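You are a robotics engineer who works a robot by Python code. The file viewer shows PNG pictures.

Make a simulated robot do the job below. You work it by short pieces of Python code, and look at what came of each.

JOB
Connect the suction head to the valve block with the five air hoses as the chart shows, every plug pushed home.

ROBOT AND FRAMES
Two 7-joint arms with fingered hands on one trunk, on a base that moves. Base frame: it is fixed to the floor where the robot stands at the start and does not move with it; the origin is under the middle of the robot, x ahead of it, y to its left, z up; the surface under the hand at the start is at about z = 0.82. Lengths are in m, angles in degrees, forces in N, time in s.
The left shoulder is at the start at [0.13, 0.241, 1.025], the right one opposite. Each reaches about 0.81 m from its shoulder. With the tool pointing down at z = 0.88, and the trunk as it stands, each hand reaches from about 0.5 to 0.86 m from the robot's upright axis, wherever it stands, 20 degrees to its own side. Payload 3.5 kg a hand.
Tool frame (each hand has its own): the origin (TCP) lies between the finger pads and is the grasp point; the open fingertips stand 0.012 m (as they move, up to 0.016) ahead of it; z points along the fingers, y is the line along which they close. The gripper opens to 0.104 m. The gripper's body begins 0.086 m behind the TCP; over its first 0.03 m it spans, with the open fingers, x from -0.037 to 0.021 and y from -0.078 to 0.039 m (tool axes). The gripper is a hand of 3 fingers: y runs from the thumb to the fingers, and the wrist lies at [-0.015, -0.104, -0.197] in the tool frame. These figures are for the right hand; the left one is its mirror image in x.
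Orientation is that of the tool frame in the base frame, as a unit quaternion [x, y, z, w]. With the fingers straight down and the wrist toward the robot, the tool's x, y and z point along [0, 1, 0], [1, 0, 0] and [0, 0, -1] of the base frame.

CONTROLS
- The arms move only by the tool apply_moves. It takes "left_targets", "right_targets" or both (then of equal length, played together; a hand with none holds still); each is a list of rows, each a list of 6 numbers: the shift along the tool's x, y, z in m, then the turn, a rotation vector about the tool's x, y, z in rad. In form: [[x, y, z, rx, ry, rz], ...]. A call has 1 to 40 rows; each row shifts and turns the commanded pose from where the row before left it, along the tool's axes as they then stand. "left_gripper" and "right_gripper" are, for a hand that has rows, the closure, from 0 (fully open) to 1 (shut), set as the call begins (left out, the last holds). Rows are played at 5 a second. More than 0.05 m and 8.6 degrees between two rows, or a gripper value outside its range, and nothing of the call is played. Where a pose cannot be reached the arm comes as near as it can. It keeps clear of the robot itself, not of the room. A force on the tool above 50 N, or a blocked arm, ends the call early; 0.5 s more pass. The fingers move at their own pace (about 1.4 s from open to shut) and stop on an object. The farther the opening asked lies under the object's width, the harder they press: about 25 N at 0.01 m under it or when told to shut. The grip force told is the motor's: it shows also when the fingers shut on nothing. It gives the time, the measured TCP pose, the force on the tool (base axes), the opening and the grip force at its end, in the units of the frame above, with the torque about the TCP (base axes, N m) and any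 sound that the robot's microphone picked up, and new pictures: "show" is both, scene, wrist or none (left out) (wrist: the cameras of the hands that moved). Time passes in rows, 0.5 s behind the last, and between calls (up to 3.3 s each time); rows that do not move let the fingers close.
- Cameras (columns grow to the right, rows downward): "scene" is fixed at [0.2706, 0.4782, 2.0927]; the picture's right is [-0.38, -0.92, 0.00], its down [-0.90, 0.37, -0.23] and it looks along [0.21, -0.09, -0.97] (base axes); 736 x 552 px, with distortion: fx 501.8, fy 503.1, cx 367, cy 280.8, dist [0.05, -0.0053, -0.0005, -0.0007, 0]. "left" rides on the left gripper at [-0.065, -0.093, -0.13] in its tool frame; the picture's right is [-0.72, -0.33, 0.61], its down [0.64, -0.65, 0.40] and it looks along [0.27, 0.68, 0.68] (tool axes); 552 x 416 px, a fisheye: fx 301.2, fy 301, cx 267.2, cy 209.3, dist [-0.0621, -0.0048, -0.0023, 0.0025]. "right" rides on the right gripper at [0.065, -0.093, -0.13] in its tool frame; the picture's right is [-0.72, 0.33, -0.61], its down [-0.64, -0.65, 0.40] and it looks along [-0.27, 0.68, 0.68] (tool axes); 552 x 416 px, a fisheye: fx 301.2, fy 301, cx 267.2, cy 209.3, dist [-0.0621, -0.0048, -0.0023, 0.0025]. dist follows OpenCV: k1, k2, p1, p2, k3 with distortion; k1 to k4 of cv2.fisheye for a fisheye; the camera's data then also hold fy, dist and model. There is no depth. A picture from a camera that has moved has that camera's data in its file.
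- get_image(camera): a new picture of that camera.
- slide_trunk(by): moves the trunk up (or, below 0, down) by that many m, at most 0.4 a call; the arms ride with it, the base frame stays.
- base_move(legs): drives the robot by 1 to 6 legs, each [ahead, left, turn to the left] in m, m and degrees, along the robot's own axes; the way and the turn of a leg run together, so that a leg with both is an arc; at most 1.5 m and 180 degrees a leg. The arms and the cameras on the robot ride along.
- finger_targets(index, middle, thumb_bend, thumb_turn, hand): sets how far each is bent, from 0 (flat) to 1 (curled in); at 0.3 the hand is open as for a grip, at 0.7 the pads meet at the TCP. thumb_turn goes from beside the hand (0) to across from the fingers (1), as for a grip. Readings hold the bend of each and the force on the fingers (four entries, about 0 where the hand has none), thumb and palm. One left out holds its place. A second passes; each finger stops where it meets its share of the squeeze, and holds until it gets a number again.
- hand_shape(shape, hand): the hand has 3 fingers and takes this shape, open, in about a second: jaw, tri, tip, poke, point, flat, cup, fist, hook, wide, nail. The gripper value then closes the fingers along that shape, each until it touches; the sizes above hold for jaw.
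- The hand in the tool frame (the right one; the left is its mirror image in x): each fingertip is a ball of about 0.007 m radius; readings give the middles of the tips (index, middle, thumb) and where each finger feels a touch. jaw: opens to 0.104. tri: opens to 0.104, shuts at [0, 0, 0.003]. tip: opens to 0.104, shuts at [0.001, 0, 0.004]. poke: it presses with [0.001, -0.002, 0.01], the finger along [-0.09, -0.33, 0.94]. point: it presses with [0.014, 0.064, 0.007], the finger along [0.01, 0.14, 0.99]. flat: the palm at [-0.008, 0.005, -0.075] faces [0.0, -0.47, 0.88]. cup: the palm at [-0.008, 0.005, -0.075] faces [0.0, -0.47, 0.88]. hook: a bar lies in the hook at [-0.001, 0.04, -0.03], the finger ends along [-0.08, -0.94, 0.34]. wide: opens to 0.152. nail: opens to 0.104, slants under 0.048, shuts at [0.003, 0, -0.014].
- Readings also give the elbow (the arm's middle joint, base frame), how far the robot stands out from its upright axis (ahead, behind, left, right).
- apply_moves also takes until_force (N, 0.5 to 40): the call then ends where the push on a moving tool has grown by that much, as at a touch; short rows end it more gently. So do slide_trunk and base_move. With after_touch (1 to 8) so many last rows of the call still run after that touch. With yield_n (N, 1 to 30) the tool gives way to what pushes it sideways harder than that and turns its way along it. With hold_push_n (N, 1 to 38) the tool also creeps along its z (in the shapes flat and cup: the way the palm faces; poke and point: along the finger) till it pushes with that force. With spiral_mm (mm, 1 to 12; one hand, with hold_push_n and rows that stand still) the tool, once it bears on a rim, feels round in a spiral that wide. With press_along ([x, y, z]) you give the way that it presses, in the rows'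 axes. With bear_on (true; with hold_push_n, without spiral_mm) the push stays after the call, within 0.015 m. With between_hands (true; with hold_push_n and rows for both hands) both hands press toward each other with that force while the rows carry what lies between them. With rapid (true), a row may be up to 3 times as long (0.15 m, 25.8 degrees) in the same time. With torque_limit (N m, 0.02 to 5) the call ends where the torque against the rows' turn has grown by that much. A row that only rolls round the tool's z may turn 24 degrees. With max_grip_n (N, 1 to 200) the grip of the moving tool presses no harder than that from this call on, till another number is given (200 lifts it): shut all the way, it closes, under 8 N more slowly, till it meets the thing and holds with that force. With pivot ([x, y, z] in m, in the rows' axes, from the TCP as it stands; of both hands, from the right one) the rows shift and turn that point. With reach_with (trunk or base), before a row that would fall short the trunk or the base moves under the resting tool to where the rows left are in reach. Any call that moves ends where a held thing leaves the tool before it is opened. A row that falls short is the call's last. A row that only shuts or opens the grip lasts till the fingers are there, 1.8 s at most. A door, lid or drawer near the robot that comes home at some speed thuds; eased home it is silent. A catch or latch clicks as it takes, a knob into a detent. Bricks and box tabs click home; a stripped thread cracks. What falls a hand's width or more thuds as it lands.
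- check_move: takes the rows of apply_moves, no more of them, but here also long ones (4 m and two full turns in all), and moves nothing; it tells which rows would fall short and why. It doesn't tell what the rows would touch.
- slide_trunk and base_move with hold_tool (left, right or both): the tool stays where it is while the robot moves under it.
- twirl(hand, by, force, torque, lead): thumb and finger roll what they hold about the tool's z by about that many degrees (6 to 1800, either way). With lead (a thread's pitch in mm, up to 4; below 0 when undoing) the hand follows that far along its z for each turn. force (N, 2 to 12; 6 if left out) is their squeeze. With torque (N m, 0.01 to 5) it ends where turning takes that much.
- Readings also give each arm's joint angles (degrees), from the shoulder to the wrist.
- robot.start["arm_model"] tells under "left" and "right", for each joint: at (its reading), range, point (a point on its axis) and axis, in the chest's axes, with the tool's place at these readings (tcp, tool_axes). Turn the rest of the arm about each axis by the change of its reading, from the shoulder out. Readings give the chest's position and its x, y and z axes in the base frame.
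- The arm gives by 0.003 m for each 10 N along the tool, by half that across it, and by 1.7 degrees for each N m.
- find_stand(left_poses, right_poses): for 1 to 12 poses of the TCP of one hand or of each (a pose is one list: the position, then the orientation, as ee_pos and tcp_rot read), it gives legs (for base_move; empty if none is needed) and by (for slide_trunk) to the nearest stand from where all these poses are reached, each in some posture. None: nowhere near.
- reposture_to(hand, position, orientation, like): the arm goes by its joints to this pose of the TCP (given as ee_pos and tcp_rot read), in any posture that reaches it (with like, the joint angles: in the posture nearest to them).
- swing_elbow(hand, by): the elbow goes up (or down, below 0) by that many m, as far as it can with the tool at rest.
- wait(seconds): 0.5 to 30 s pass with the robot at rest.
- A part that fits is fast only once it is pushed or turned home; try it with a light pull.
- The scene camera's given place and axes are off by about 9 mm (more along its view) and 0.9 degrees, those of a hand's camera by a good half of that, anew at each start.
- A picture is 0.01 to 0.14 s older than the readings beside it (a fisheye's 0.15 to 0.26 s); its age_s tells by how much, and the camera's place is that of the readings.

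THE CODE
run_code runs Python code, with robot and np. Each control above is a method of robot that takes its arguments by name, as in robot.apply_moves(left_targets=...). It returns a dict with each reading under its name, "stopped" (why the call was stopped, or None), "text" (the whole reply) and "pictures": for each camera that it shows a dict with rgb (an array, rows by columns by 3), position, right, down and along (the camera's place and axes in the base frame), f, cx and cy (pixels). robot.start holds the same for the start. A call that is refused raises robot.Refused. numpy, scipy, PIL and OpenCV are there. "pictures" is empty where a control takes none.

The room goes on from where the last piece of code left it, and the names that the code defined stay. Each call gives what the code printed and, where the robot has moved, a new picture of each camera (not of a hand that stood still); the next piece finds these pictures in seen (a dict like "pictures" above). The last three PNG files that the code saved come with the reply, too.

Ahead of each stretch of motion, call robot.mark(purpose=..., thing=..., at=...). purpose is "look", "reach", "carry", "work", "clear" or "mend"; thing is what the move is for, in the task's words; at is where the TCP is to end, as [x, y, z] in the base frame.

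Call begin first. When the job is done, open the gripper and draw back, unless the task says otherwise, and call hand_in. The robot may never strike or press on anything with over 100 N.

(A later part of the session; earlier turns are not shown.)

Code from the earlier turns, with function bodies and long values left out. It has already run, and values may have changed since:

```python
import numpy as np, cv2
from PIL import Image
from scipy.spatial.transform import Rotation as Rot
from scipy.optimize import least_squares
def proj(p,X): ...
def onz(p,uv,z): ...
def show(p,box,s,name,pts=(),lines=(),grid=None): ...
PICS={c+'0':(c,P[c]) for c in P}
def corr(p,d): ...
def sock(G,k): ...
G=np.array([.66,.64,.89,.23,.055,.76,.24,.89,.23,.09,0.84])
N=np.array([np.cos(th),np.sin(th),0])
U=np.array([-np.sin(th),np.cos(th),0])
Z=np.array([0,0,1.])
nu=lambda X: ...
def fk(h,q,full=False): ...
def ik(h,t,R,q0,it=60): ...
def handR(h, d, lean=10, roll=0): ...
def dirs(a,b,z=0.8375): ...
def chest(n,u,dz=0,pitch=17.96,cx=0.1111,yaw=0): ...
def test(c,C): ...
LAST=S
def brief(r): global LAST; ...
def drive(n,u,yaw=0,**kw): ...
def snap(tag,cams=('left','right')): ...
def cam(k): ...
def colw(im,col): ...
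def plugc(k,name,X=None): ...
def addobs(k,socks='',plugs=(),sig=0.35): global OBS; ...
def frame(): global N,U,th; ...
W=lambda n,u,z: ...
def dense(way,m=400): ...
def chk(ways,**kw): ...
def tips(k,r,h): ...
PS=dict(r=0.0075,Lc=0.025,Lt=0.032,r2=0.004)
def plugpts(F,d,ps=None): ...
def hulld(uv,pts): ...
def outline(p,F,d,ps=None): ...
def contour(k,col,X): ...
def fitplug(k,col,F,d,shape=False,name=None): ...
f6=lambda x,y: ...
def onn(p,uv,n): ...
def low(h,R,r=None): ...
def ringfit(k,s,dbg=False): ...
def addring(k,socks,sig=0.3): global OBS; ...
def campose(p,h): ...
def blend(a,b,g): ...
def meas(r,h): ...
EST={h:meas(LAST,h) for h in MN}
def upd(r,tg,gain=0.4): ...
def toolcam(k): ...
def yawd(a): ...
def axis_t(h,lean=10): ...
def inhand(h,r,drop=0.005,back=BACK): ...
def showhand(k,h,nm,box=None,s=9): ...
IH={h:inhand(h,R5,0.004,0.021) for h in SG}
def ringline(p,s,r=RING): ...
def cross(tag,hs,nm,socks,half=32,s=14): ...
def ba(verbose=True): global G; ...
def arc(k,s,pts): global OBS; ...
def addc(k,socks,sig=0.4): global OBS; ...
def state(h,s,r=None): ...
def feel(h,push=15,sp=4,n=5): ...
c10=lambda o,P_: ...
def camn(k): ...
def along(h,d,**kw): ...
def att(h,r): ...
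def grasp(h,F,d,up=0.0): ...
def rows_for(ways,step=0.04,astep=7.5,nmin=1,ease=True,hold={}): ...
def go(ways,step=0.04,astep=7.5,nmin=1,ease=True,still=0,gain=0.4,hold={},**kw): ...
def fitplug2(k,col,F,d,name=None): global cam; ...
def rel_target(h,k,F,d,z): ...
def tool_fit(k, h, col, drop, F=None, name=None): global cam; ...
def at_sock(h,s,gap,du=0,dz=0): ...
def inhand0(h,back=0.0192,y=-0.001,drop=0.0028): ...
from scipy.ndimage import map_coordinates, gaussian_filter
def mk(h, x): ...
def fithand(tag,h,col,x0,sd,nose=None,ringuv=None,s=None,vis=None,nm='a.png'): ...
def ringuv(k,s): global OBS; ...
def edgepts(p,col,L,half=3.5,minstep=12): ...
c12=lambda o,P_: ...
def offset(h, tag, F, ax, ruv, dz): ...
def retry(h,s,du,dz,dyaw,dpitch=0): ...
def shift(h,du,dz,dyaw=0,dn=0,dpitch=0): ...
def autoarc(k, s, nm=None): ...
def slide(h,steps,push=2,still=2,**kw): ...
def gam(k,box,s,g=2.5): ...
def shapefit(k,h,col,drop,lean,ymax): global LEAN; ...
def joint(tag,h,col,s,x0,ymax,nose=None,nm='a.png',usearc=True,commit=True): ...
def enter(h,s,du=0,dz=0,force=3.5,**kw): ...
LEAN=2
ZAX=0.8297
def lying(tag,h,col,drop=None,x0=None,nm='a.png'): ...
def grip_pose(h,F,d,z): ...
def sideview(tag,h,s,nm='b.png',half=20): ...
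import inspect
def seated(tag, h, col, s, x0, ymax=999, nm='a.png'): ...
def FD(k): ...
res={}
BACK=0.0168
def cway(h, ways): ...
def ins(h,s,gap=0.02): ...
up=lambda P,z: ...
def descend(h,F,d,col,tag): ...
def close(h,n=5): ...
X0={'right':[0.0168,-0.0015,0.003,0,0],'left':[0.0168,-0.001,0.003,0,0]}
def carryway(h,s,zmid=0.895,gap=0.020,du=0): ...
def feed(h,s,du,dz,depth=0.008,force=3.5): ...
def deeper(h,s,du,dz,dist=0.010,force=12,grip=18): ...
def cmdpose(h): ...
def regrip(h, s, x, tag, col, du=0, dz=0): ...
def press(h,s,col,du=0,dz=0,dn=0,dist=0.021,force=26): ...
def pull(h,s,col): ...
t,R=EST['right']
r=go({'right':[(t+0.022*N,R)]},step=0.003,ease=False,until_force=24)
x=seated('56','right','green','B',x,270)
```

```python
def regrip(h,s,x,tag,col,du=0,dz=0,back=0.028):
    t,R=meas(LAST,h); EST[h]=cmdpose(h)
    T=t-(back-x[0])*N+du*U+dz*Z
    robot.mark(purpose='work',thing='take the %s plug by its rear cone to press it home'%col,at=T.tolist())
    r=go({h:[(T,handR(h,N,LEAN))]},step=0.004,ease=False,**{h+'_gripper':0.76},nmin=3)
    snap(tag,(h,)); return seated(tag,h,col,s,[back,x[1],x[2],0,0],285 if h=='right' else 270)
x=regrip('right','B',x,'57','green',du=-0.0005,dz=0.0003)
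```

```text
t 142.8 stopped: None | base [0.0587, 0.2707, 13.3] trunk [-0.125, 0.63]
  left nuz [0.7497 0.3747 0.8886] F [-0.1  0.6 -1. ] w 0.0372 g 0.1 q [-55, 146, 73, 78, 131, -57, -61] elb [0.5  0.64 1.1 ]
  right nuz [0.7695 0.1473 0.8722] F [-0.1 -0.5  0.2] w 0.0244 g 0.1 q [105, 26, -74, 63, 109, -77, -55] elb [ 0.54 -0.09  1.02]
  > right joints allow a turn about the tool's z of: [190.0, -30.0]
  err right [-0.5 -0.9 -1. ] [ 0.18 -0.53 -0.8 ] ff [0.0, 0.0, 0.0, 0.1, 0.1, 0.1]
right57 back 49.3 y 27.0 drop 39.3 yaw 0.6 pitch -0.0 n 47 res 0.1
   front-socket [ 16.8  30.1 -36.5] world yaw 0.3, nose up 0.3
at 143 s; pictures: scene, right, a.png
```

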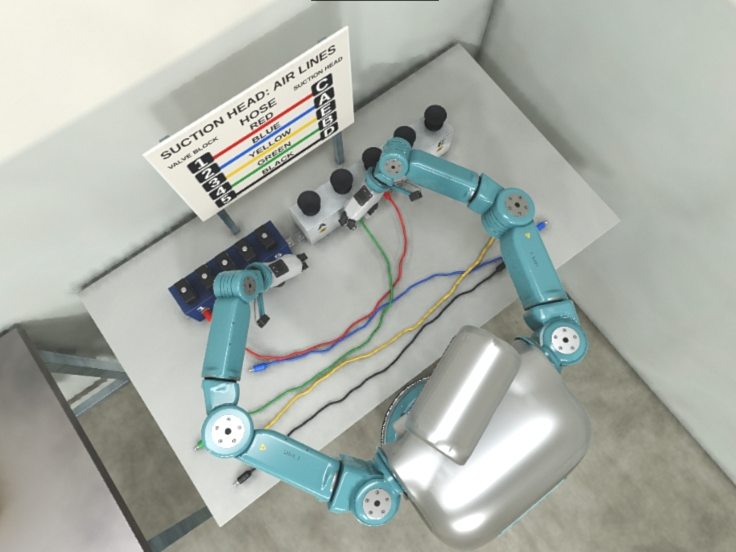

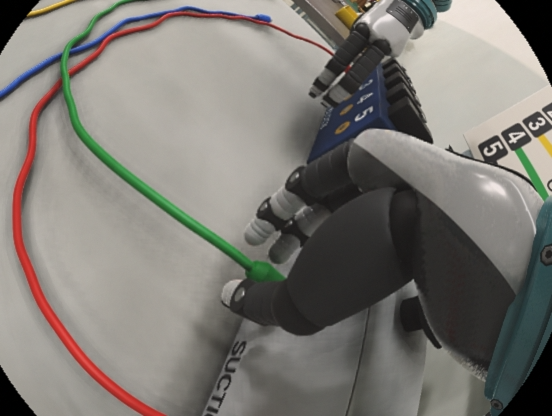

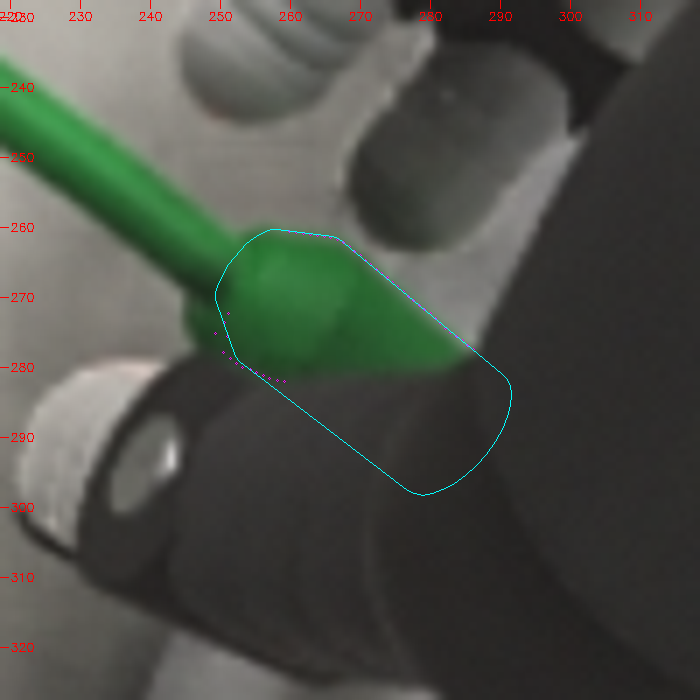

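```python
def seated(tag,h,col,s,x0,ymax=999,nm='a.png'):
    k=h+tag; p=toolcam(k); t,R=EST[h]; x=np.array(x0,float); x0=x.copy(); sd=np.array([.004,.003,.001,.04,.03])
    for half in(7,5,3,2):
        F,a=mk(h,x); c=edgepts(p,col,outline(p,F,a),half); c=c[c[:,1]<ymax]; c=c[np.linalg.norm(c-proj(p,F-a*(PS['Lt']+0.003)),axis=1)>8.5]; fs=max(.7,half/4)
        def f(x):
            e=hulld(proj(p,plugpts(*mk(h,x))),c); return np.r_[np.sign(e)*fs*np.sqrt(np.log1p((e/fs)**2))/0.7,(x-x0)/sd]
        sol=least_squares(f,x,x_scale=sd); x=sol.x
    F,a=mk(h,x); A=R@a
    print(k,'back %.1f y %.1f drop %.1f yaw %.1f pitch %.1f'%(*(x[:3]*1e3),*np.degrees(x[3:5])),'n',len(c),'res',np.median(np.abs(sol.fun[:len(c)]*.7)).round(2))
    print('   front-socket',(nu(t+R@F-sock(G,s))*1e3).round(1),'world yaw %.1f, nose up %.1f'%(np.degrees(A@U),np.degrees(A[2])))
    m=proj(p,F-0.015*a).astype(int); im=show(p,(m[0]-50,m[1]-50,m[0]+50,m[1]+50),7,nm,[(*u,0.15) for u in c],[outline(p,F,a)],grid=10)
    return x
x=seated('57','right','green','B',[0.028,-0.001,0.003,0,0],276)
```

```text
right57 back 29.4 y -0.7 drop 3.0 yaw -0.2 pitch 0.2 n 39 res 0.05
   front-socket [-3.4  1.9 -0.4] world yaw -0.5, nose up 0.0
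at 143 s; pictures: a.png
```

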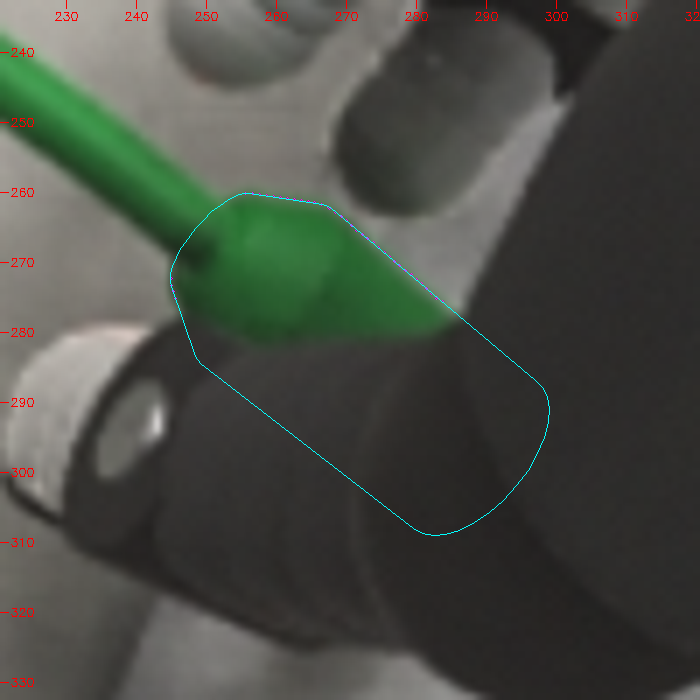

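```python
r=press('right','B','green',dn=0.0018,dist=0.026,force=33)
snap('58'); x=seated('58','right','green','B',[0.026,0,0.003,0,0],268)
```

```text
t 144.2 stopped: None | base [0.0586, 0.2707, 13.3] trunk [-0.125, 0.63]
  left nuz [0.7495 0.3744 0.8886] F [ 0.6  1.  -0.2] w 0.0372 g 0.0 q [-55, 146, 73, 78, 131, -57, -61] elb [0.5  0.64 1.1 ]
  right nuz [0.7691 0.1461 0.8738] F [-1.5 -0.2  0.2] w 0.0068 g 20.9 q [105, 26, -74, 62, 109, -78, -55] elb [ 0.54 -0.09  1.02]
  > right joints allow a turn about the tool's z of: [190.0, -30.0]
  err right [-1.6 -1.   0.6] [ 0.12 -0.34 -0.5 ] ff [0.3, 8.8, 0.0, 0.0, 16.4, 0.1]
t 146.4 stopped: stopped in row 8 (right hand): the force on the tool changed by as much as was asked; the commanded pose now lies on the row's line, as far along as the tool got | base [0.059, 0.2708, 13.3] trunk [-0.125, 0.629]
  left nuz [0.7489 0.3754 0.8894] F [ 0.3 -0.7 -0.3] w 0.0372 g 0.1 q [-55, 146, 73, 78, 131, -57, -61] elb [0.5  0.64 1.09]
  right nuz [0.7752 0.1485 0.8721] F [-10.3  -0.9   2.4] w 0.0034 g 25.3 q [105, 23, -73, 57, 109, -80, -58] elb [ 0.54 -0.08  1.02]
  > right joints allow a turn about the tool's z of: [190.0, -20.0]
  > heard: snap
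  > stopped in row 8 (right hand): the force on the tool changed by as much as was asked; the commanded pose now lies on the row's line, as far along as the tool got
  est right [0.7763 0.1481 0.8717]
   right front - socket (mm) [-7.7  1.6 -1.2] F [-10.3  -0.9   2.4] M [-0.02  0.06  0.14] tips [[0.0067, 0.007, 0.004], [-0.0124, 0.011, 0.0043], [0.0058, -0.012, 0.0032]] [13.1, 9.7, 0.0, 0.0, 23.9, 0.0]
right58 back 25.8 y -0.5 drop 3.1 yaw 0.2 pitch -0.1 n 22 res 0.23
   front-socket [-0.1  3.1 -1. ] world yaw 0.2, nose up -0.0
at 146 s; pictures: scene, right, a.png
```

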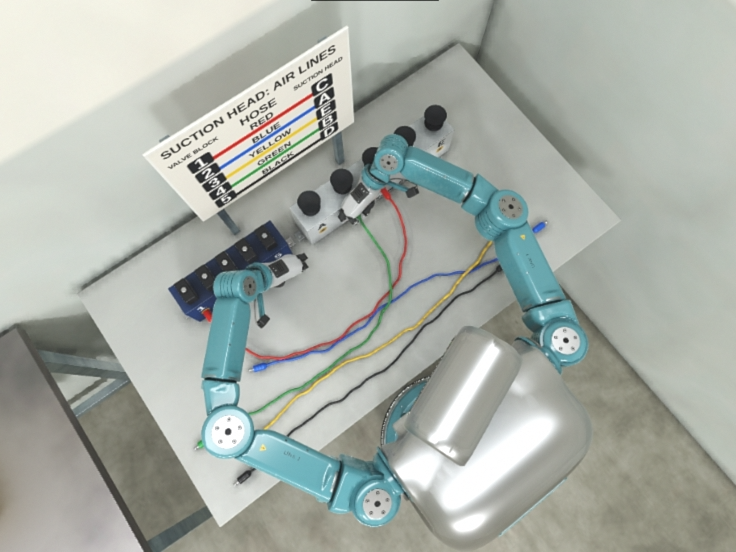

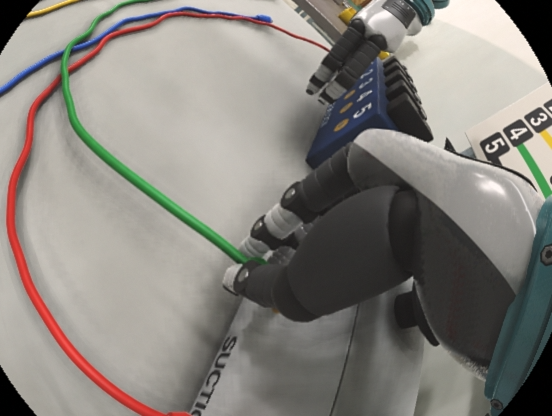

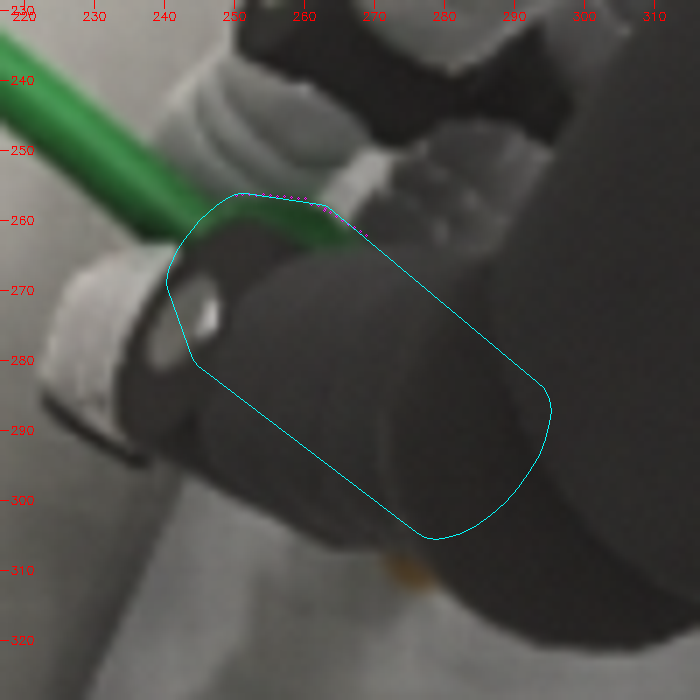

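```python
r=pull('right','B','green')
for k,(c,p) in PICS.items():
    if c=='left':
        t,R=campose(p,'left')
        if abs(nu(t)[1]-0.59)<0.05 and nu(t)[0]>0.72: print(k,(nu(t-sock(G,'1'))*1e3).round(1),nu(R[:,0]).round(3))
```

```text
t 147.5 stopped: None | base [0.0588, 0.2708, 13.3] trunk [-0.125, 0.629]
  left nuz [0.7515 0.3749 0.8883] F [-0.3  0.3 -0.7] w 0.0372 g 0.0 q [-55, 146, 73, 78, 131, -57, -61] elb [0.5  0.64 1.09]
  right nuz [0.7742 0.1465 0.8732] F [8.7 1.8 0.4] w 0.0033 g 25.1 q [105, 25, -73, 61, 108, -78, -56] elb [ 0.53 -0.09  1.02]
  > right joints allow a turn about the tool's z of: [190.0, -30.0]
  err right [ 3.2 -1.   1. ] [ 0.11 -0.89 -0.87] ff [9.8, 10.6, 0.1, 0.0, 20.9, 0.0]
   right front - socket (mm) [-11.2   1.1  -0.7] F [8.7 1.8 0.4] M [ 0.01 -0.01  0.04] tips [[0.0061, 0.0057, 0.0035], [-0.0117, 0.012, 0.0044], [0.0035, -0.0117, 0.0035]] [9.8, 10.6, 0.1, 0.0, 20.9, 0.0]
left6 [-44.3   1.1   1.5] [ 0.985 -0.003  0.175]
left7 [-36.2   0.    4.5] [ 0.986 -0.005  0.167]
left8 [-38.    1.6   3.3] [0.985 0.042 0.168]
left9 [-30.7  -1.2   5.1] [ 0.983 -0.04   0.177]
left10 [-29.4   0.1   5.9] [ 0.985 -0.049  0.165]
left11 [-16.3  -0.3   8.2] [ 0.983 -0.086  0.16 ]
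left12 [-21.3   1.4   7.5] [ 0.981 -0.066  0.185]
left13 [-61.   -5.3  57. ] [ 0.986 -0.01   0.166]
left17 [-61.   -5.3  57. ] [ 0.986 -0.011  0.166]
left18 [-61.2  -5.   57.1] [ 0.986 -0.01   0.166]
left19 [-60.9  -5.3  56.9] [ 0.986 -0.01   0.166]
left20 [-60.9  -5.3  56.8] [ 0.986 -0.01   0.166]
left21 [-61.1  -5.2  57. ] [ 0.986 -0.01   0.166]
left22 [-61.   -5.3  56.9] [ 0.986 -0.011  0.166]
left23 [-61.   -5.2  57. ] [ 0.986 -0.01   0.166]
left24 [-62.2  -5.3  58.7] [ 0.986 -0.011  0.167]
left25 [-61.1  -4.5  57.3] [ 0.986 -0.009  0.166]
left30 [-61.2  -4.6  57.3] [ 0.986 -0.009  0.166]
left31 [-61.1  -4.6  57.3] [ 0.986 -0.009  0.166]
left32 [-61.1  -4.5  57.3] [ 0.986 -0.009  0.166]
left33 [-61.   -4.5  57.2] [ 0.986 -0.009  0.166]
left34 [-61.1  -4.5  57.3] [ 0.986 -0.009  0.166]
left35 [-61.2  -4.6  57.3] [ 0.986 -0.009  0.166]
at 148 s; pictures: scene
```

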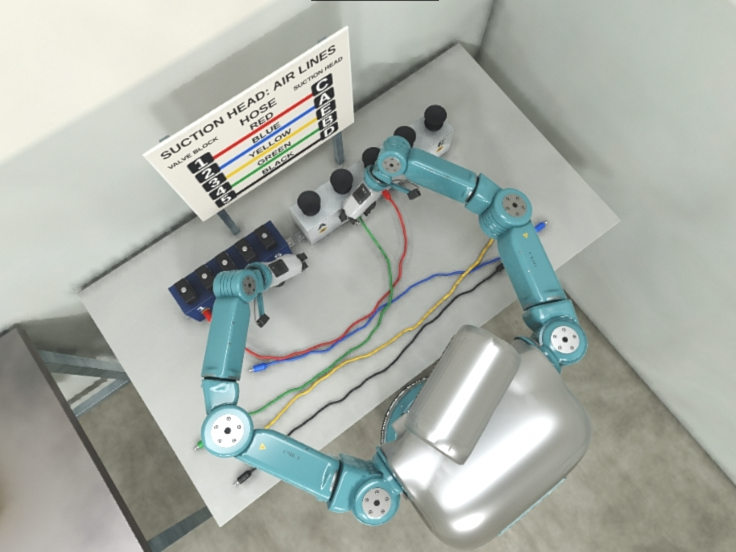

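```python
Fy,dy=FD('yelR'); gy=grip_pose('right',Fy,dy,0.832)
EST['right']=cmdpose('right'); t,R=EST['right']
robot.mark(purpose='reach',thing='yellow hose, right plug',at=up(gy,0.025)[0].tolist())
mid=(0.5*(t+gy[0])*[1,1,0]+0.91*Z,handR('right',yawd(-30),2))
r=go({'right':[(t+0.028*Z-0.006*N,R),mid,up(gy,0.025)]},hold={'right':2},right_gripper=0.64,max_grip_n=10)
snap('59',('right','scene','left'))
Fy,dy,_=lying('59','right','yellow'); print(nu(Fy),np.degrees(np.arctan2(dy@U,dy@N)))
res['blueL']=fitplug('scene59','blue',*res['blueL'],False,'b.png')
for k,s in (('left59','4'),('left59','5'),('left48','4'),('left59','A')):
    try: ringuv(k,s)
    except Exception as e: print(k,s,e)
```

```text
t 152.5 stopped: None | base [0.0587, 0.2707, 13.3] trunk [-0.125, 0.63]
  left nuz [0.7512 0.375  0.8878] F [ 0.7 -0.3 -0.1] w 0.0372 g 0.0 q [-55, 146, 73, 78, 131, -57, -61] elb [0.5  0.64 1.09]
  right nuz [ 0.5457 -0.1322  0.8563] F [-0.3  0.2 -0.5] w 0.0382 g 0.0 q [99, 106, -76, 131, 97, -56, -6] elb [ 0.2  -0.28  1.04]
  > right joints allow a turn about the tool's z of: [40.0, -190.0]
  err right [-0.6  1.1 -0.2] [ 0.13  0.31 -0.05] ff [0.0, 0.1, 0.0, 0.0, 0.0, 0.0]
right59 back 19.5 side -1.0 yaw -4.6 (drop 27.2) 0.08 68
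[ 0.5539 -0.1515  0.8297] -64.64840813607461
scene59 blue front [0.6213 0.5777 0.8294] yaw 69.5 rms 0.35 71 
left59 4 [-0.8  0.9]
left59 5 [-8.8 -4. ]
left48 4 [-1.8  0.9]
left59 A [0.6 6.9]
at 152 s; pictures: scene, right, a.png, b.png
```

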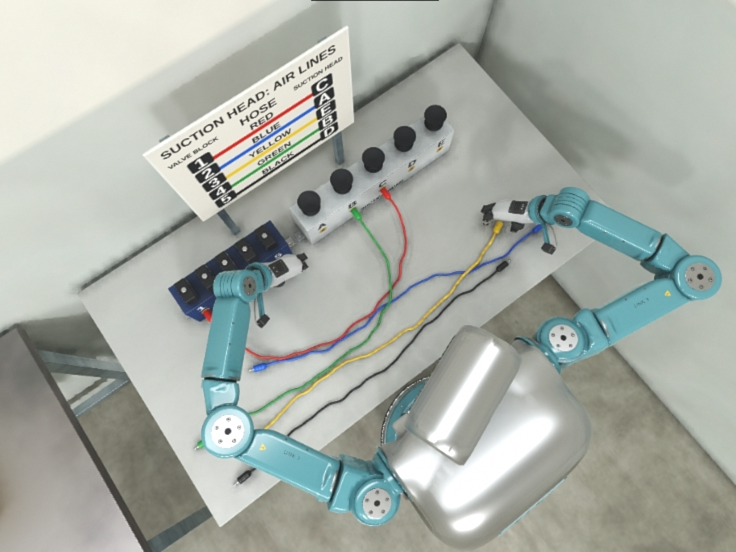

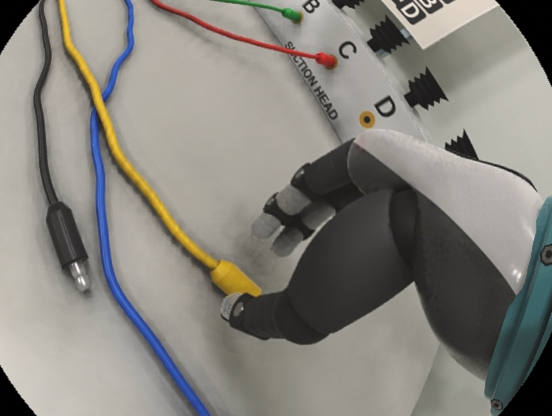

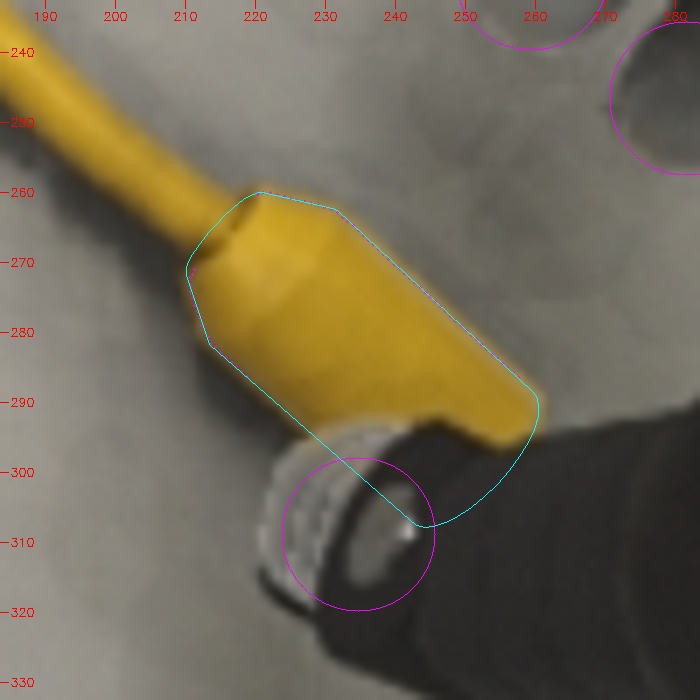

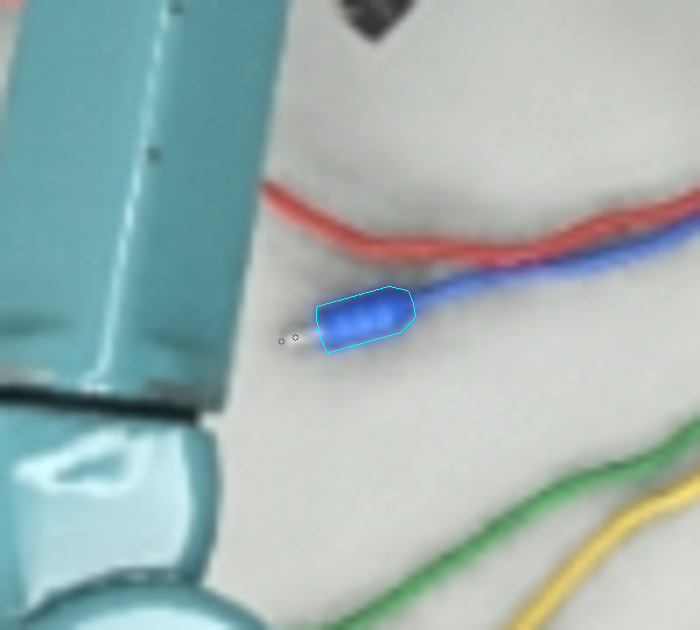

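```python
Fb,db=res['blueL']; gb=grip_pose('left',Fb,db,0.832); P=up(gb,0.038)
robot.mark(purpose='reach',thing='blue hose, left plug',at=P[0].tolist())
r=brief(robot.reposture_to(hand='left',position=P[0].tolist(),orientation=Rot.from_matrix(P[1]).as_quat().tolist(),like=[89,83,-61,131,76,-67,29]))
upd(r,{'left':P},0.5)
snap('60',('left',))
Fb2,db2,_=lying('60','left','blue'); print(nu(Fb2),np.degrees(np.arctan2(db2@U,db2@N)))
```

```text
t 157.3 stopped: None | base [0.0587, 0.2707, 13.3] trunk [-0.125, 0.63]
  left nuz [0.615  0.5617 0.8696] F [ 0.4  0.5 -0.3] w 0.0372 g 0.1 q [88, 82, -58, 130, 77, -69, 29] elb [0.31 0.79 1.01]
  right nuz [ 0.5458 -0.1325  0.8563] F [ 0.1  0.2 -0.5] w 0.0382 g 0.1 q [102, 106, -78, 131, 97, -56, -6] elb [ 0.19 -0.29  1.04]
  err left [-0.3 -0.8 -0.2] [-0.19  0.28  0.23] ff [0.0, 0.1, 0.1, 0.1, 0.0, 0.0]
left60 back 16.4 side -0.4 yaw -1.6 (drop 40.2) 0.1 34
[0.62   0.5771 0.8297] 71.13153280125509
at 157 s; pictures: scene, left, a.png
```

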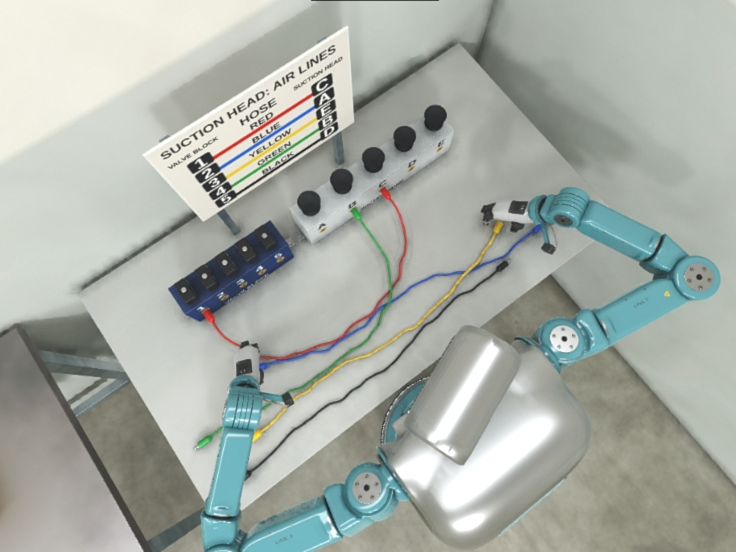

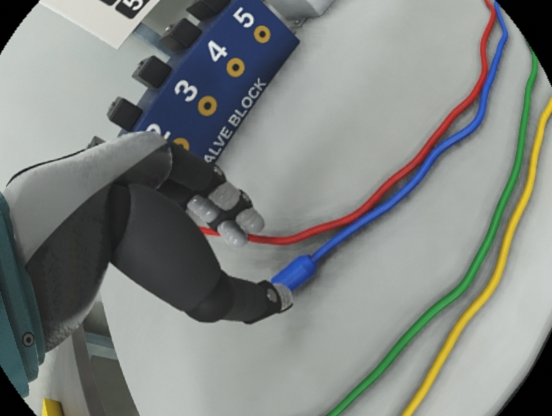

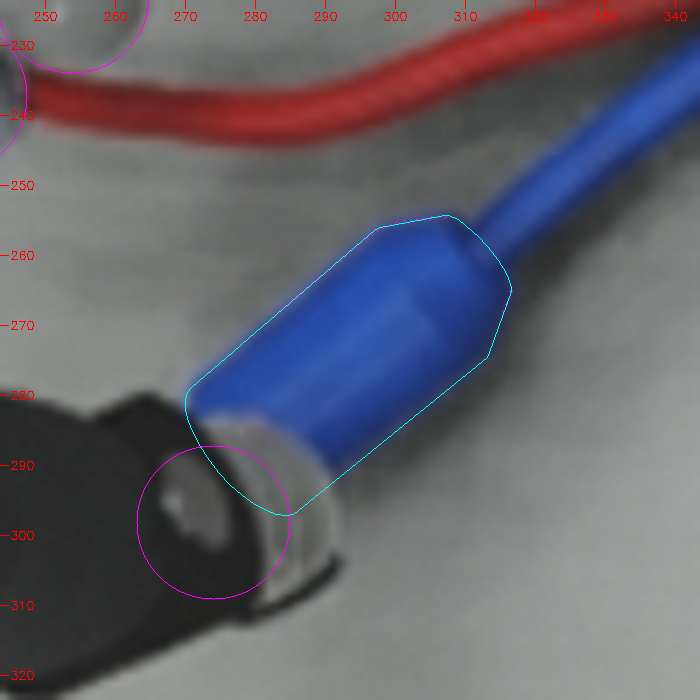

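```python
def ymx(h): return proj(toolcam([k for k in PICS if k.startswith(h)][-1]),np.array(LAST[h+'_fingertips'][2]))[1]-19
def lying(tag,h,col,drop=None,x0=None,nm='a.png'):
    k=h+tag; p=toolcam(k); drop=EST[h][0][2]-ZAX if drop is None else drop; ym=ymx(h)
    x=np.array(x0 if x0 is not None else [BACK,0,0.]); un=lambda x:mk(h,[x[0],x[1],drop,x[2],0])
    for half in(9,6,3,2,1.5):
        F,a=un(x); c=edgepts(p,col,outline(p,F,a),half); c=c[np.linalg.norm(c-proj(p,F-a*(PS['Lt']+0.003)),axis=1)>7.5]
        c=c[c[:,1]<ym]
        s=least_squares(lambda x:hulld(proj(p,plugpts(*un(x))),c),x,x_scale=[.001,.001,.05],loss='cauchy',f_scale=max(.3,half/4)); x=s.x
    F,a=un(x); print(k,'back %.1f side %.1f yaw %.1f (drop %.1f)'%(x[0]*1e3,x[1]*1e3,np.degrees(x[2]),drop*1e3),np.median(np.abs(s.fun)).round(2),len(c))
    m=proj(p,F-0.015*a).astype(int); im=show(p,(m[0]-50,m[1]-50,m[0]+50,m[1]+50),7,nm,[(*u,0.15) for u in c]+[[*proj(p,np.array(ff)),11] for ff in LAST[h+'_fingertips']],[outline(p,F,a)],grid=10)
    t,R=EST[h]; A=R@a; A[2]=0; return t+R@F,A/np.linalg.norm(A),im
Fb2,db2,_=lying('60','left','blue'); print(nu(Fb2),np.degrees(np.arctan2(db2@U,db2@N)))
p=cam('left60'); sc=cam('scene59'); side=np.cross(db2,Z)
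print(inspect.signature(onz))
for uv in [(255,238.5),(270,240),(283,240.5),(295,238),(305,233.5),(315,229)]:
    for z in (0.825,0.831,0.837):
        X=onz(p,np.array(uv,float),z); q=proj(sc,X); im=sc['rgb'].astype(float); red=map_coordinates(im[...,0]-im[...,1],[[q[1]],[q[0]]],order=1)[0]
        print(uv,z,'back %.1f side %.1f red %.0f'%((Fb2-X)@db2*1e3,(X-Fb2)@side*1e3,red),end=' | ')
    print()
for s in '345': ringuv('left60',s)
```

```text
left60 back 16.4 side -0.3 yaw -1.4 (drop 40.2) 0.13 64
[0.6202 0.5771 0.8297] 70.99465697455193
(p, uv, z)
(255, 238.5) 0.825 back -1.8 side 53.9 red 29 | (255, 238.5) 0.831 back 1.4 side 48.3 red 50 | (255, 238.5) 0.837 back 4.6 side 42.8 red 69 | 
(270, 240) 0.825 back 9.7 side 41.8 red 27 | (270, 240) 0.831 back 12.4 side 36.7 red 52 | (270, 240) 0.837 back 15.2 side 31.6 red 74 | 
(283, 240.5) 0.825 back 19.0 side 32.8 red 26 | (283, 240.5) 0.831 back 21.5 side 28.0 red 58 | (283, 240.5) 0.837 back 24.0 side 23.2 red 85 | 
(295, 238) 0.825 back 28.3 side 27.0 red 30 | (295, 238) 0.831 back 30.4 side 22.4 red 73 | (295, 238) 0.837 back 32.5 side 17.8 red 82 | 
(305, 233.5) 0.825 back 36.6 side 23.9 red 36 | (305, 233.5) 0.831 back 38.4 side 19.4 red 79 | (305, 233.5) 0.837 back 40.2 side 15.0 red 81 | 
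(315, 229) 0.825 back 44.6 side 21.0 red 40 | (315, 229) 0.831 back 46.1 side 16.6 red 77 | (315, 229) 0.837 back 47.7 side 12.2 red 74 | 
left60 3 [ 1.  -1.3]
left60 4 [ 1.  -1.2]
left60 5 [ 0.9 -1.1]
at 157 s; pictures: a.png
```

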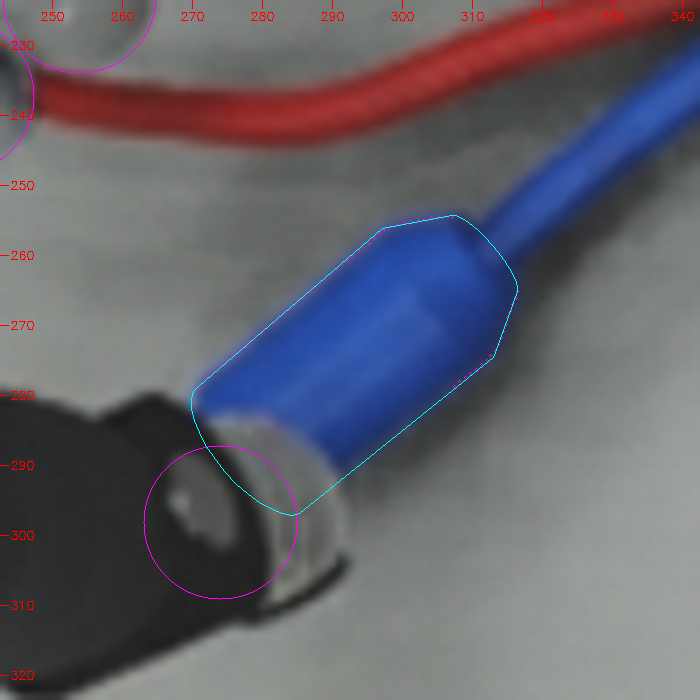

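```python
P=grip_pose('left',Fb2,db2,0.8312)
off=lambda P,a,z,d:(P[0]+a*d+z*Z,P[1])
r=go({'left':[off(P,0.009,0.022,db2),off(P,0.010,0.008,db2),off(P,0.002,0.003,db2),P]},step=0.006,ease=False,until_force=3,left_gripper=0.76,max_grip_n=10)
snap('61',('left',)); F,d,_=lying('61','left','blue'); print(nu(F),r['left_fingertips'],r['left_finger forces'])
```

```text
t 160.2 stopped: stopped in row 8 (left hand): the force on the tool changed by as much as was asked; the commanded pose now lies on the row's line, as far along as the tool got | base [0.0587, 0.2707, 13.3] trunk [-0.124, 0.63]
  left nuz [0.6147 0.562  0.8333] F [0.1 0.1 0.2] w 0.0253 g 0.2 q [82, 83, -61, 131, 69, -63, 32] elb [0.31 0.79 1.01]
  right nuz [ 0.5458 -0.1325  0.8563] F [ 0.1  0.5 -0.2] w 0.0382 g 0.1 q [102, 106, -78, 131, 97, -56, -6] elb [ 0.19 -0.29  1.04]
  > left joints allow a turn about the tool's z of: [200.0, -130.0]
  > stopped in row 8 (left hand): the force on the tool changed by as much as was asked; the commanded pose now lies on the row's line, as far along as the tool got
  est left [0.615  0.5614 0.8327]
left61 back 14.9 side -0.4 yaw -0.0 (drop 3.0) 0.14 84
[0.6194 0.5756 0.8297] [[-0.0057, 0.0196, 0.004], [0.0112, 0.0195, 0.004], [-0.0002, -0.0205, 0.0029]] [0.3, 0.0, 0.0, 0.0, 0.2, 0.0]
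at 160 s; pictures: scene, left, a.png
```

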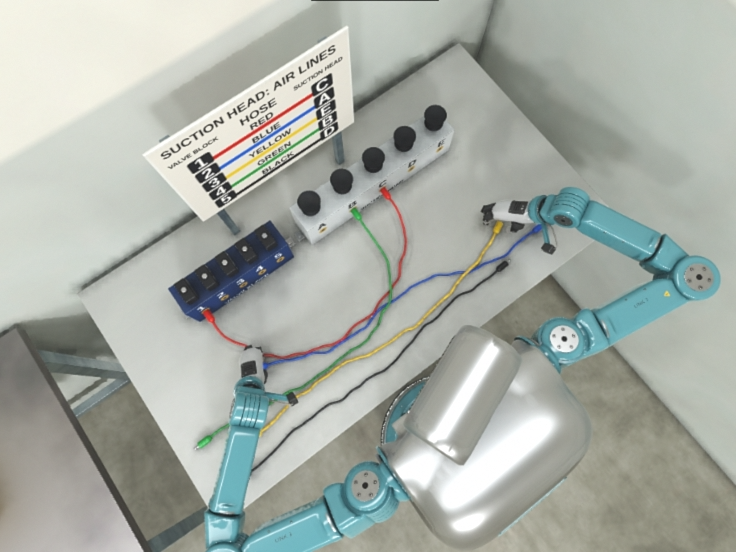

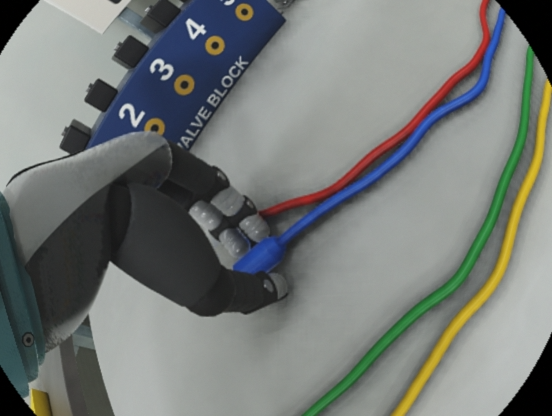

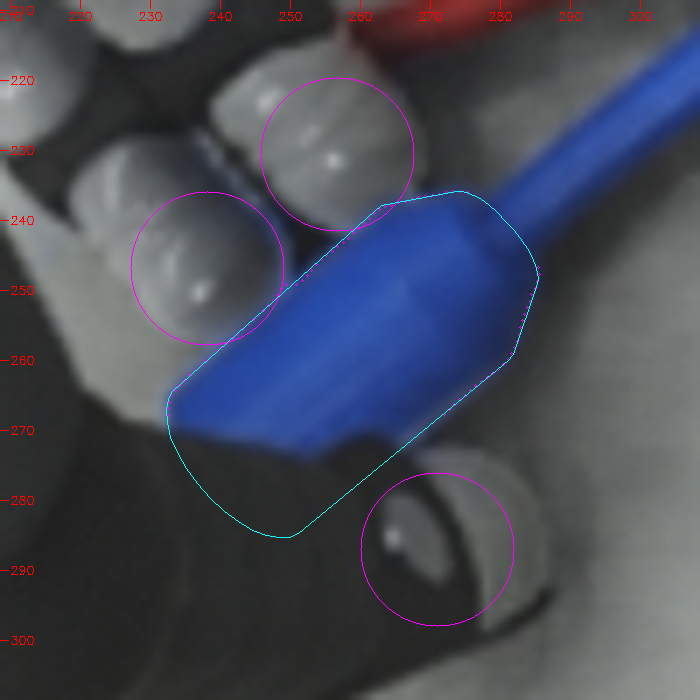

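```python
sv=EST['left']; L0=LEAN; LEAN=10; ims=[]
for tg,x0 in(('12',[0.021,-0.001,0.003,0,0]),('10',[0.021,-0.001,0.003,0,0])):
    EST['left']=campose(PICS['left'+tg][1],'left')
    seated(tg,'left','red','1',x0,259,nm='a.png' if tg=='12' else 'b.png')
EST['left']=sv; LEAN=L0
for s in '2345': ringuv('left61',s)
for k in('left13','left6'):
    for s in '2345':
        try: ringuv(k,s)
        except Exception as e: print(k,s,e)
for s in 'BD': ringuv('right49' if s=='B' else 'right59',s)
```

```text
left12 back 15.2 y -4.4 drop 4.1 yaw -1.7 pitch 0.2 n 33 res 0.4
   front-socket [-5.7  5.2  3.6] world yaw -2.2, nose up 0.4
left10 back 19.6 y -1.9 drop 3.5 yaw -0.7 pitch -0.1 n 34 res 0.27
   front-socket [-9.7  1.2  2.2] world yaw -2.2, nose up -0.4
left61 2 [ 1.2 -2.4]
left61 3 [ 0.5 -0.4]
left61 4 [ 0.5 -0.3]
left61 5 [ 0.4 -0.2]
left13 2 [ 0.2 -2.1]
left13 3 [-14.4  -8.4]
left13 4 [ 4.1 -1.1]
left13 5 [7.5 3.3]
left6 2 [9.5 1.5]
left6 3 [-7.  3.]
left6 4 [-0.9 -1.2]
left6 5 [ 0.  -0.4]
right49 B [0.8 1.8]
right59 D [ 0.5 -0.5]
at 160 s; pictures: a.png, b.png
```

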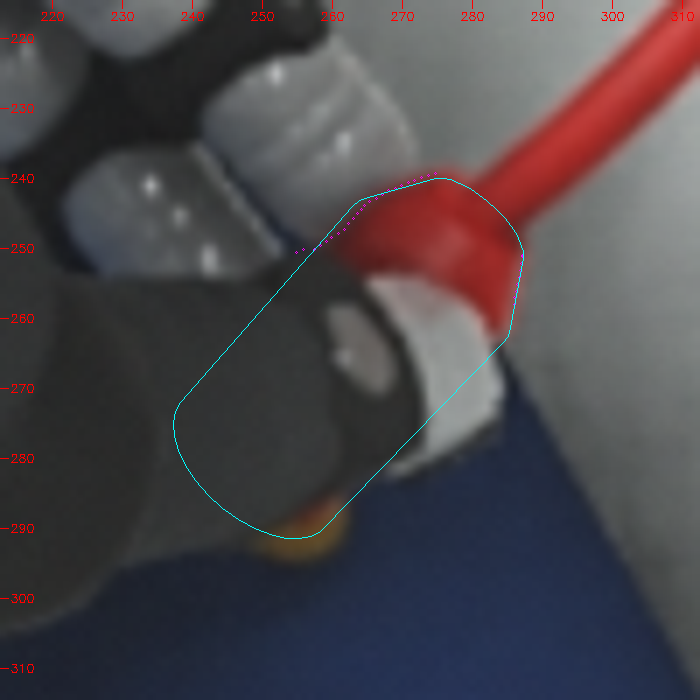

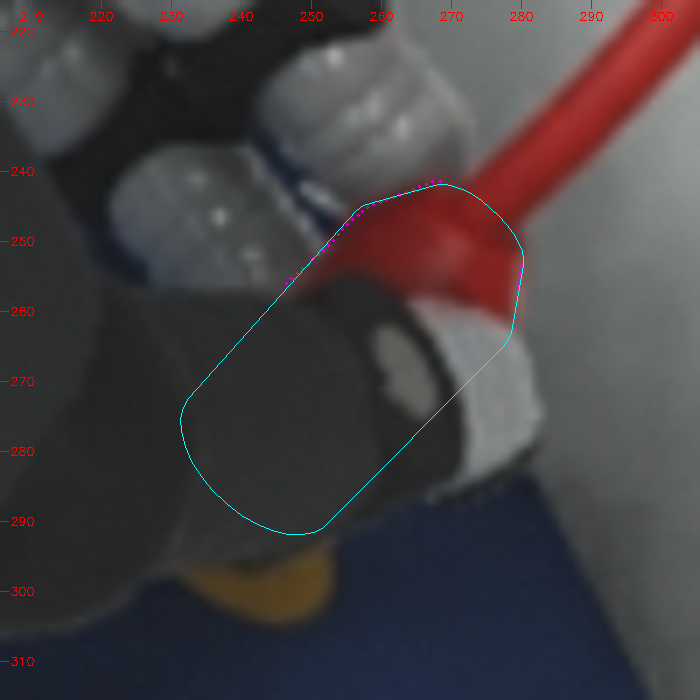

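```python
P=grip_pose('left',F,d,0.8322)
r=go({'left':[P]},step=0.004,ease=False,still=3,left_gripper=1,max_grip_n=10); print(r['left_fingertips'],r['left_finger forces'])
IH['left']=mk('left',X0['left'])
if r['left_grasp_force']>6 and 0.008<r['left_width']<0.016:
    ways={'left':carryway('left','2',zmid=0.885)}
    robot.mark(purpose='carry',thing='blue plug to valve port 2',at=ways['left'][-1][0].tolist())
    r=go(ways,step=0.03,astep=6,hold={'left':1},still=1)
    snap('62'); print(r['left_fingertips'],ymx('left'))
    autoarc('left62','2','b.png')
    xl=joint('62','left','blue','2',X0['left'],260,commit=False)
```

```text
t 161.4 stopped: None | base [0.0586, 0.2707, 13.3] trunk [-0.124, 0.63]
  left nuz [0.614  0.5606 0.8318] F [-0.2  1.6  3. ] w 0.0109 g 9.6 q [82, 83, -61, 132, 69, -64, 33] elb [0.32 0.79 1.01]
  right nuz [ 0.5456 -0.1325  0.8564] F [-1.1 -0.2  0. ] w 0.0382 g 0.0 q [102, 106, -78, 131, 97, -56, -6] elb [ 0.19 -0.29  1.04]
  > left joints allow a turn about the tool's z of: [200.0, -130.0]
  err left [ 0.5  0.8 -0.2] [ 0.07  0.03 -0.02] ff [5.6, 3.8, 0.0, 0.0, 11.9, 0.0]
[[-0.0065, 0.0125, 0.0039], [0.0116, 0.0119, 0.0039], [-0.0007, -0.0147, 0.0031]] [5.6, 3.8, 0.0, 0.0, 11.9, 0.0]
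t 165.0 stopped: None | base [0.0587, 0.2707, 13.3] trunk [-0.124, 0.63]
  left nuz [0.7654 0.5323 0.8728] F [-0.8 -0.  -0.3] w 0.0091 g 10.0 q [100, 38, -58, 53, 104, -96, -73] elb [0.5  0.66 1.  ]
  right nuz [ 0.5458 -0.1325  0.8563] F [ 0.1  0.3 -0.3] w 0.0382 g 0.0 q [102, 106, -78, 131, 97, -56, -6] elb [ 0.2  -0.29  1.03]
  > left joints allow a turn about the tool's z of: [20.0, -220.0]
  err left [ 0.5 -1.5  0.1] [ 0.08 -0.23  0.03] ff [6.8, 4.2, 0.1, 0.0, 10.6, 0.0]
[[-0.0059, 0.0126, 0.0035], [0.0107, 0.0126, 0.0045], [-0.001, -0.0144, 0.0048]] 259.3577226716315
left62 2 ring shift [-0.9  -0.01] 34
left62 2 ring shift [-0.9  -0.01] 34
left62 back 16.1 y -1.7 drop 3.6 yaw -3.8 pitch -0.2 dt [-0.1 -0.3  0.2] n 51 res 0.27
   nose-hole [-5.7  1.9 -0.2] world yaw 3.8, nose up 0.3
at 165 s; pictures: scene, left, b.png, a.png
```

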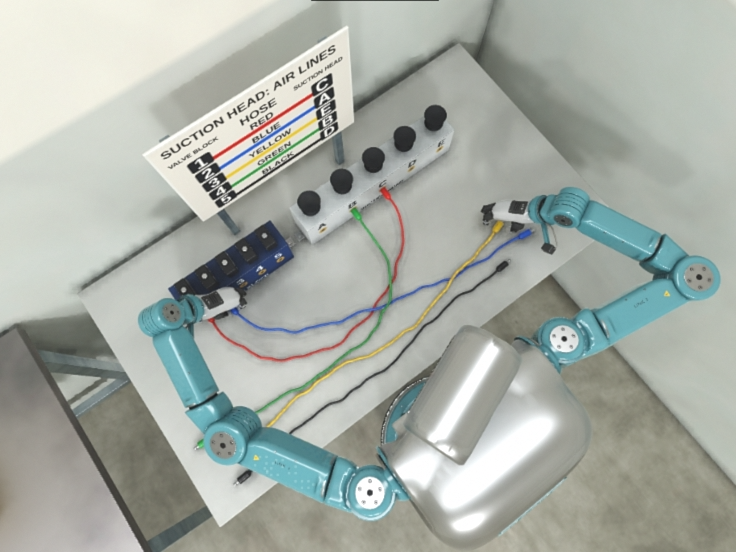

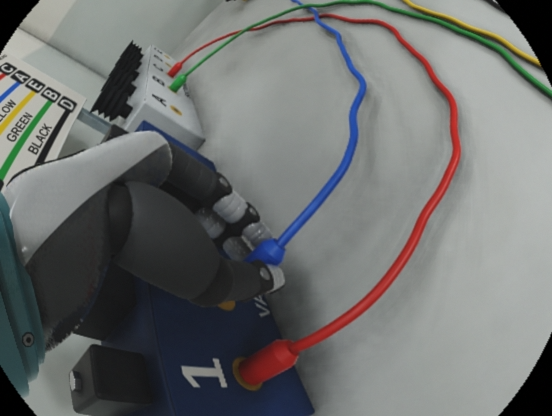

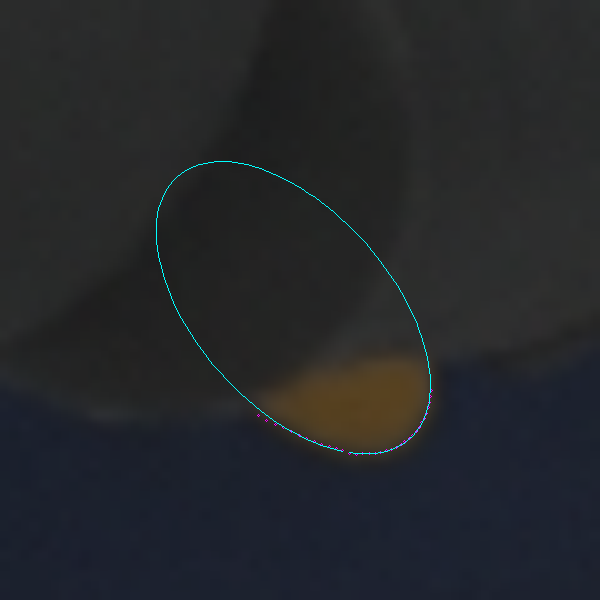

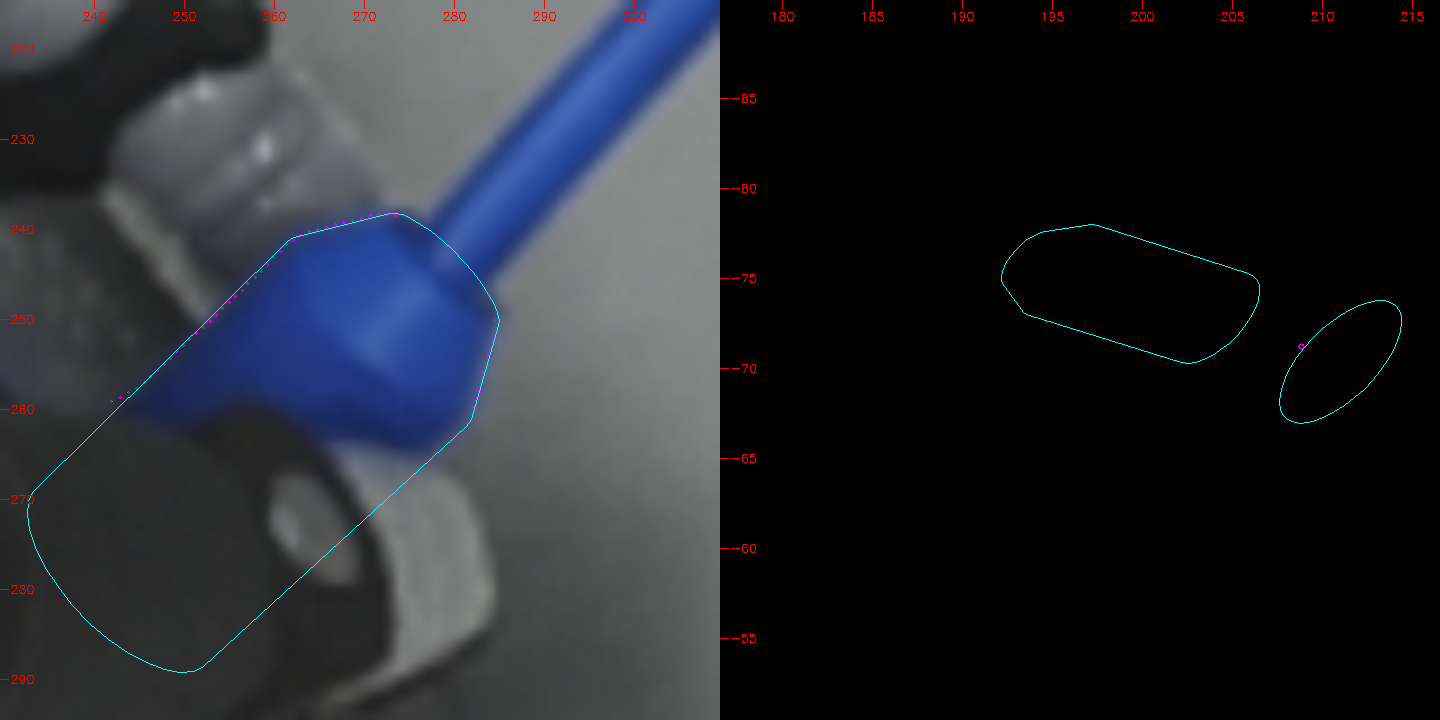

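```python
def avgpic(tag,h,n=6):
    ps=[robot.get_image(camera=h) for i in range(n)]; p=dict(PICS[h+tag][1]); p['rgb']=np.mean([q['pictures'][h]['rgb'] for q in ps],0).round().astype(np.uint8); PICS[h+tag+'a']=(h,p); print('t',ps[-1].get('time'))
    return p
p=PICS['left62'][1]
box=(232,228,296,276); im=p['rgb'][box[1]:box[3],box[0]:box[2]].astype(float)
g=(255*(im/255)**0.55).astype(np.uint8); q=toolcam('left62'); q=dict(q); q['rgb']=(255*(p['rgb']/255)**0.55).astype(np.uint8)
a=show(q,box,12,None,[],[outline(q,*mk('left',[0.0161,-0.0012,0.0036,0,0]))],grid=10)
b=show(q,box,12,None,[],[],grid=10)
Image.fromarray(np.hstack([a,b])).save('a.png')
```

```text
at 165 s; pictures: a.png
```

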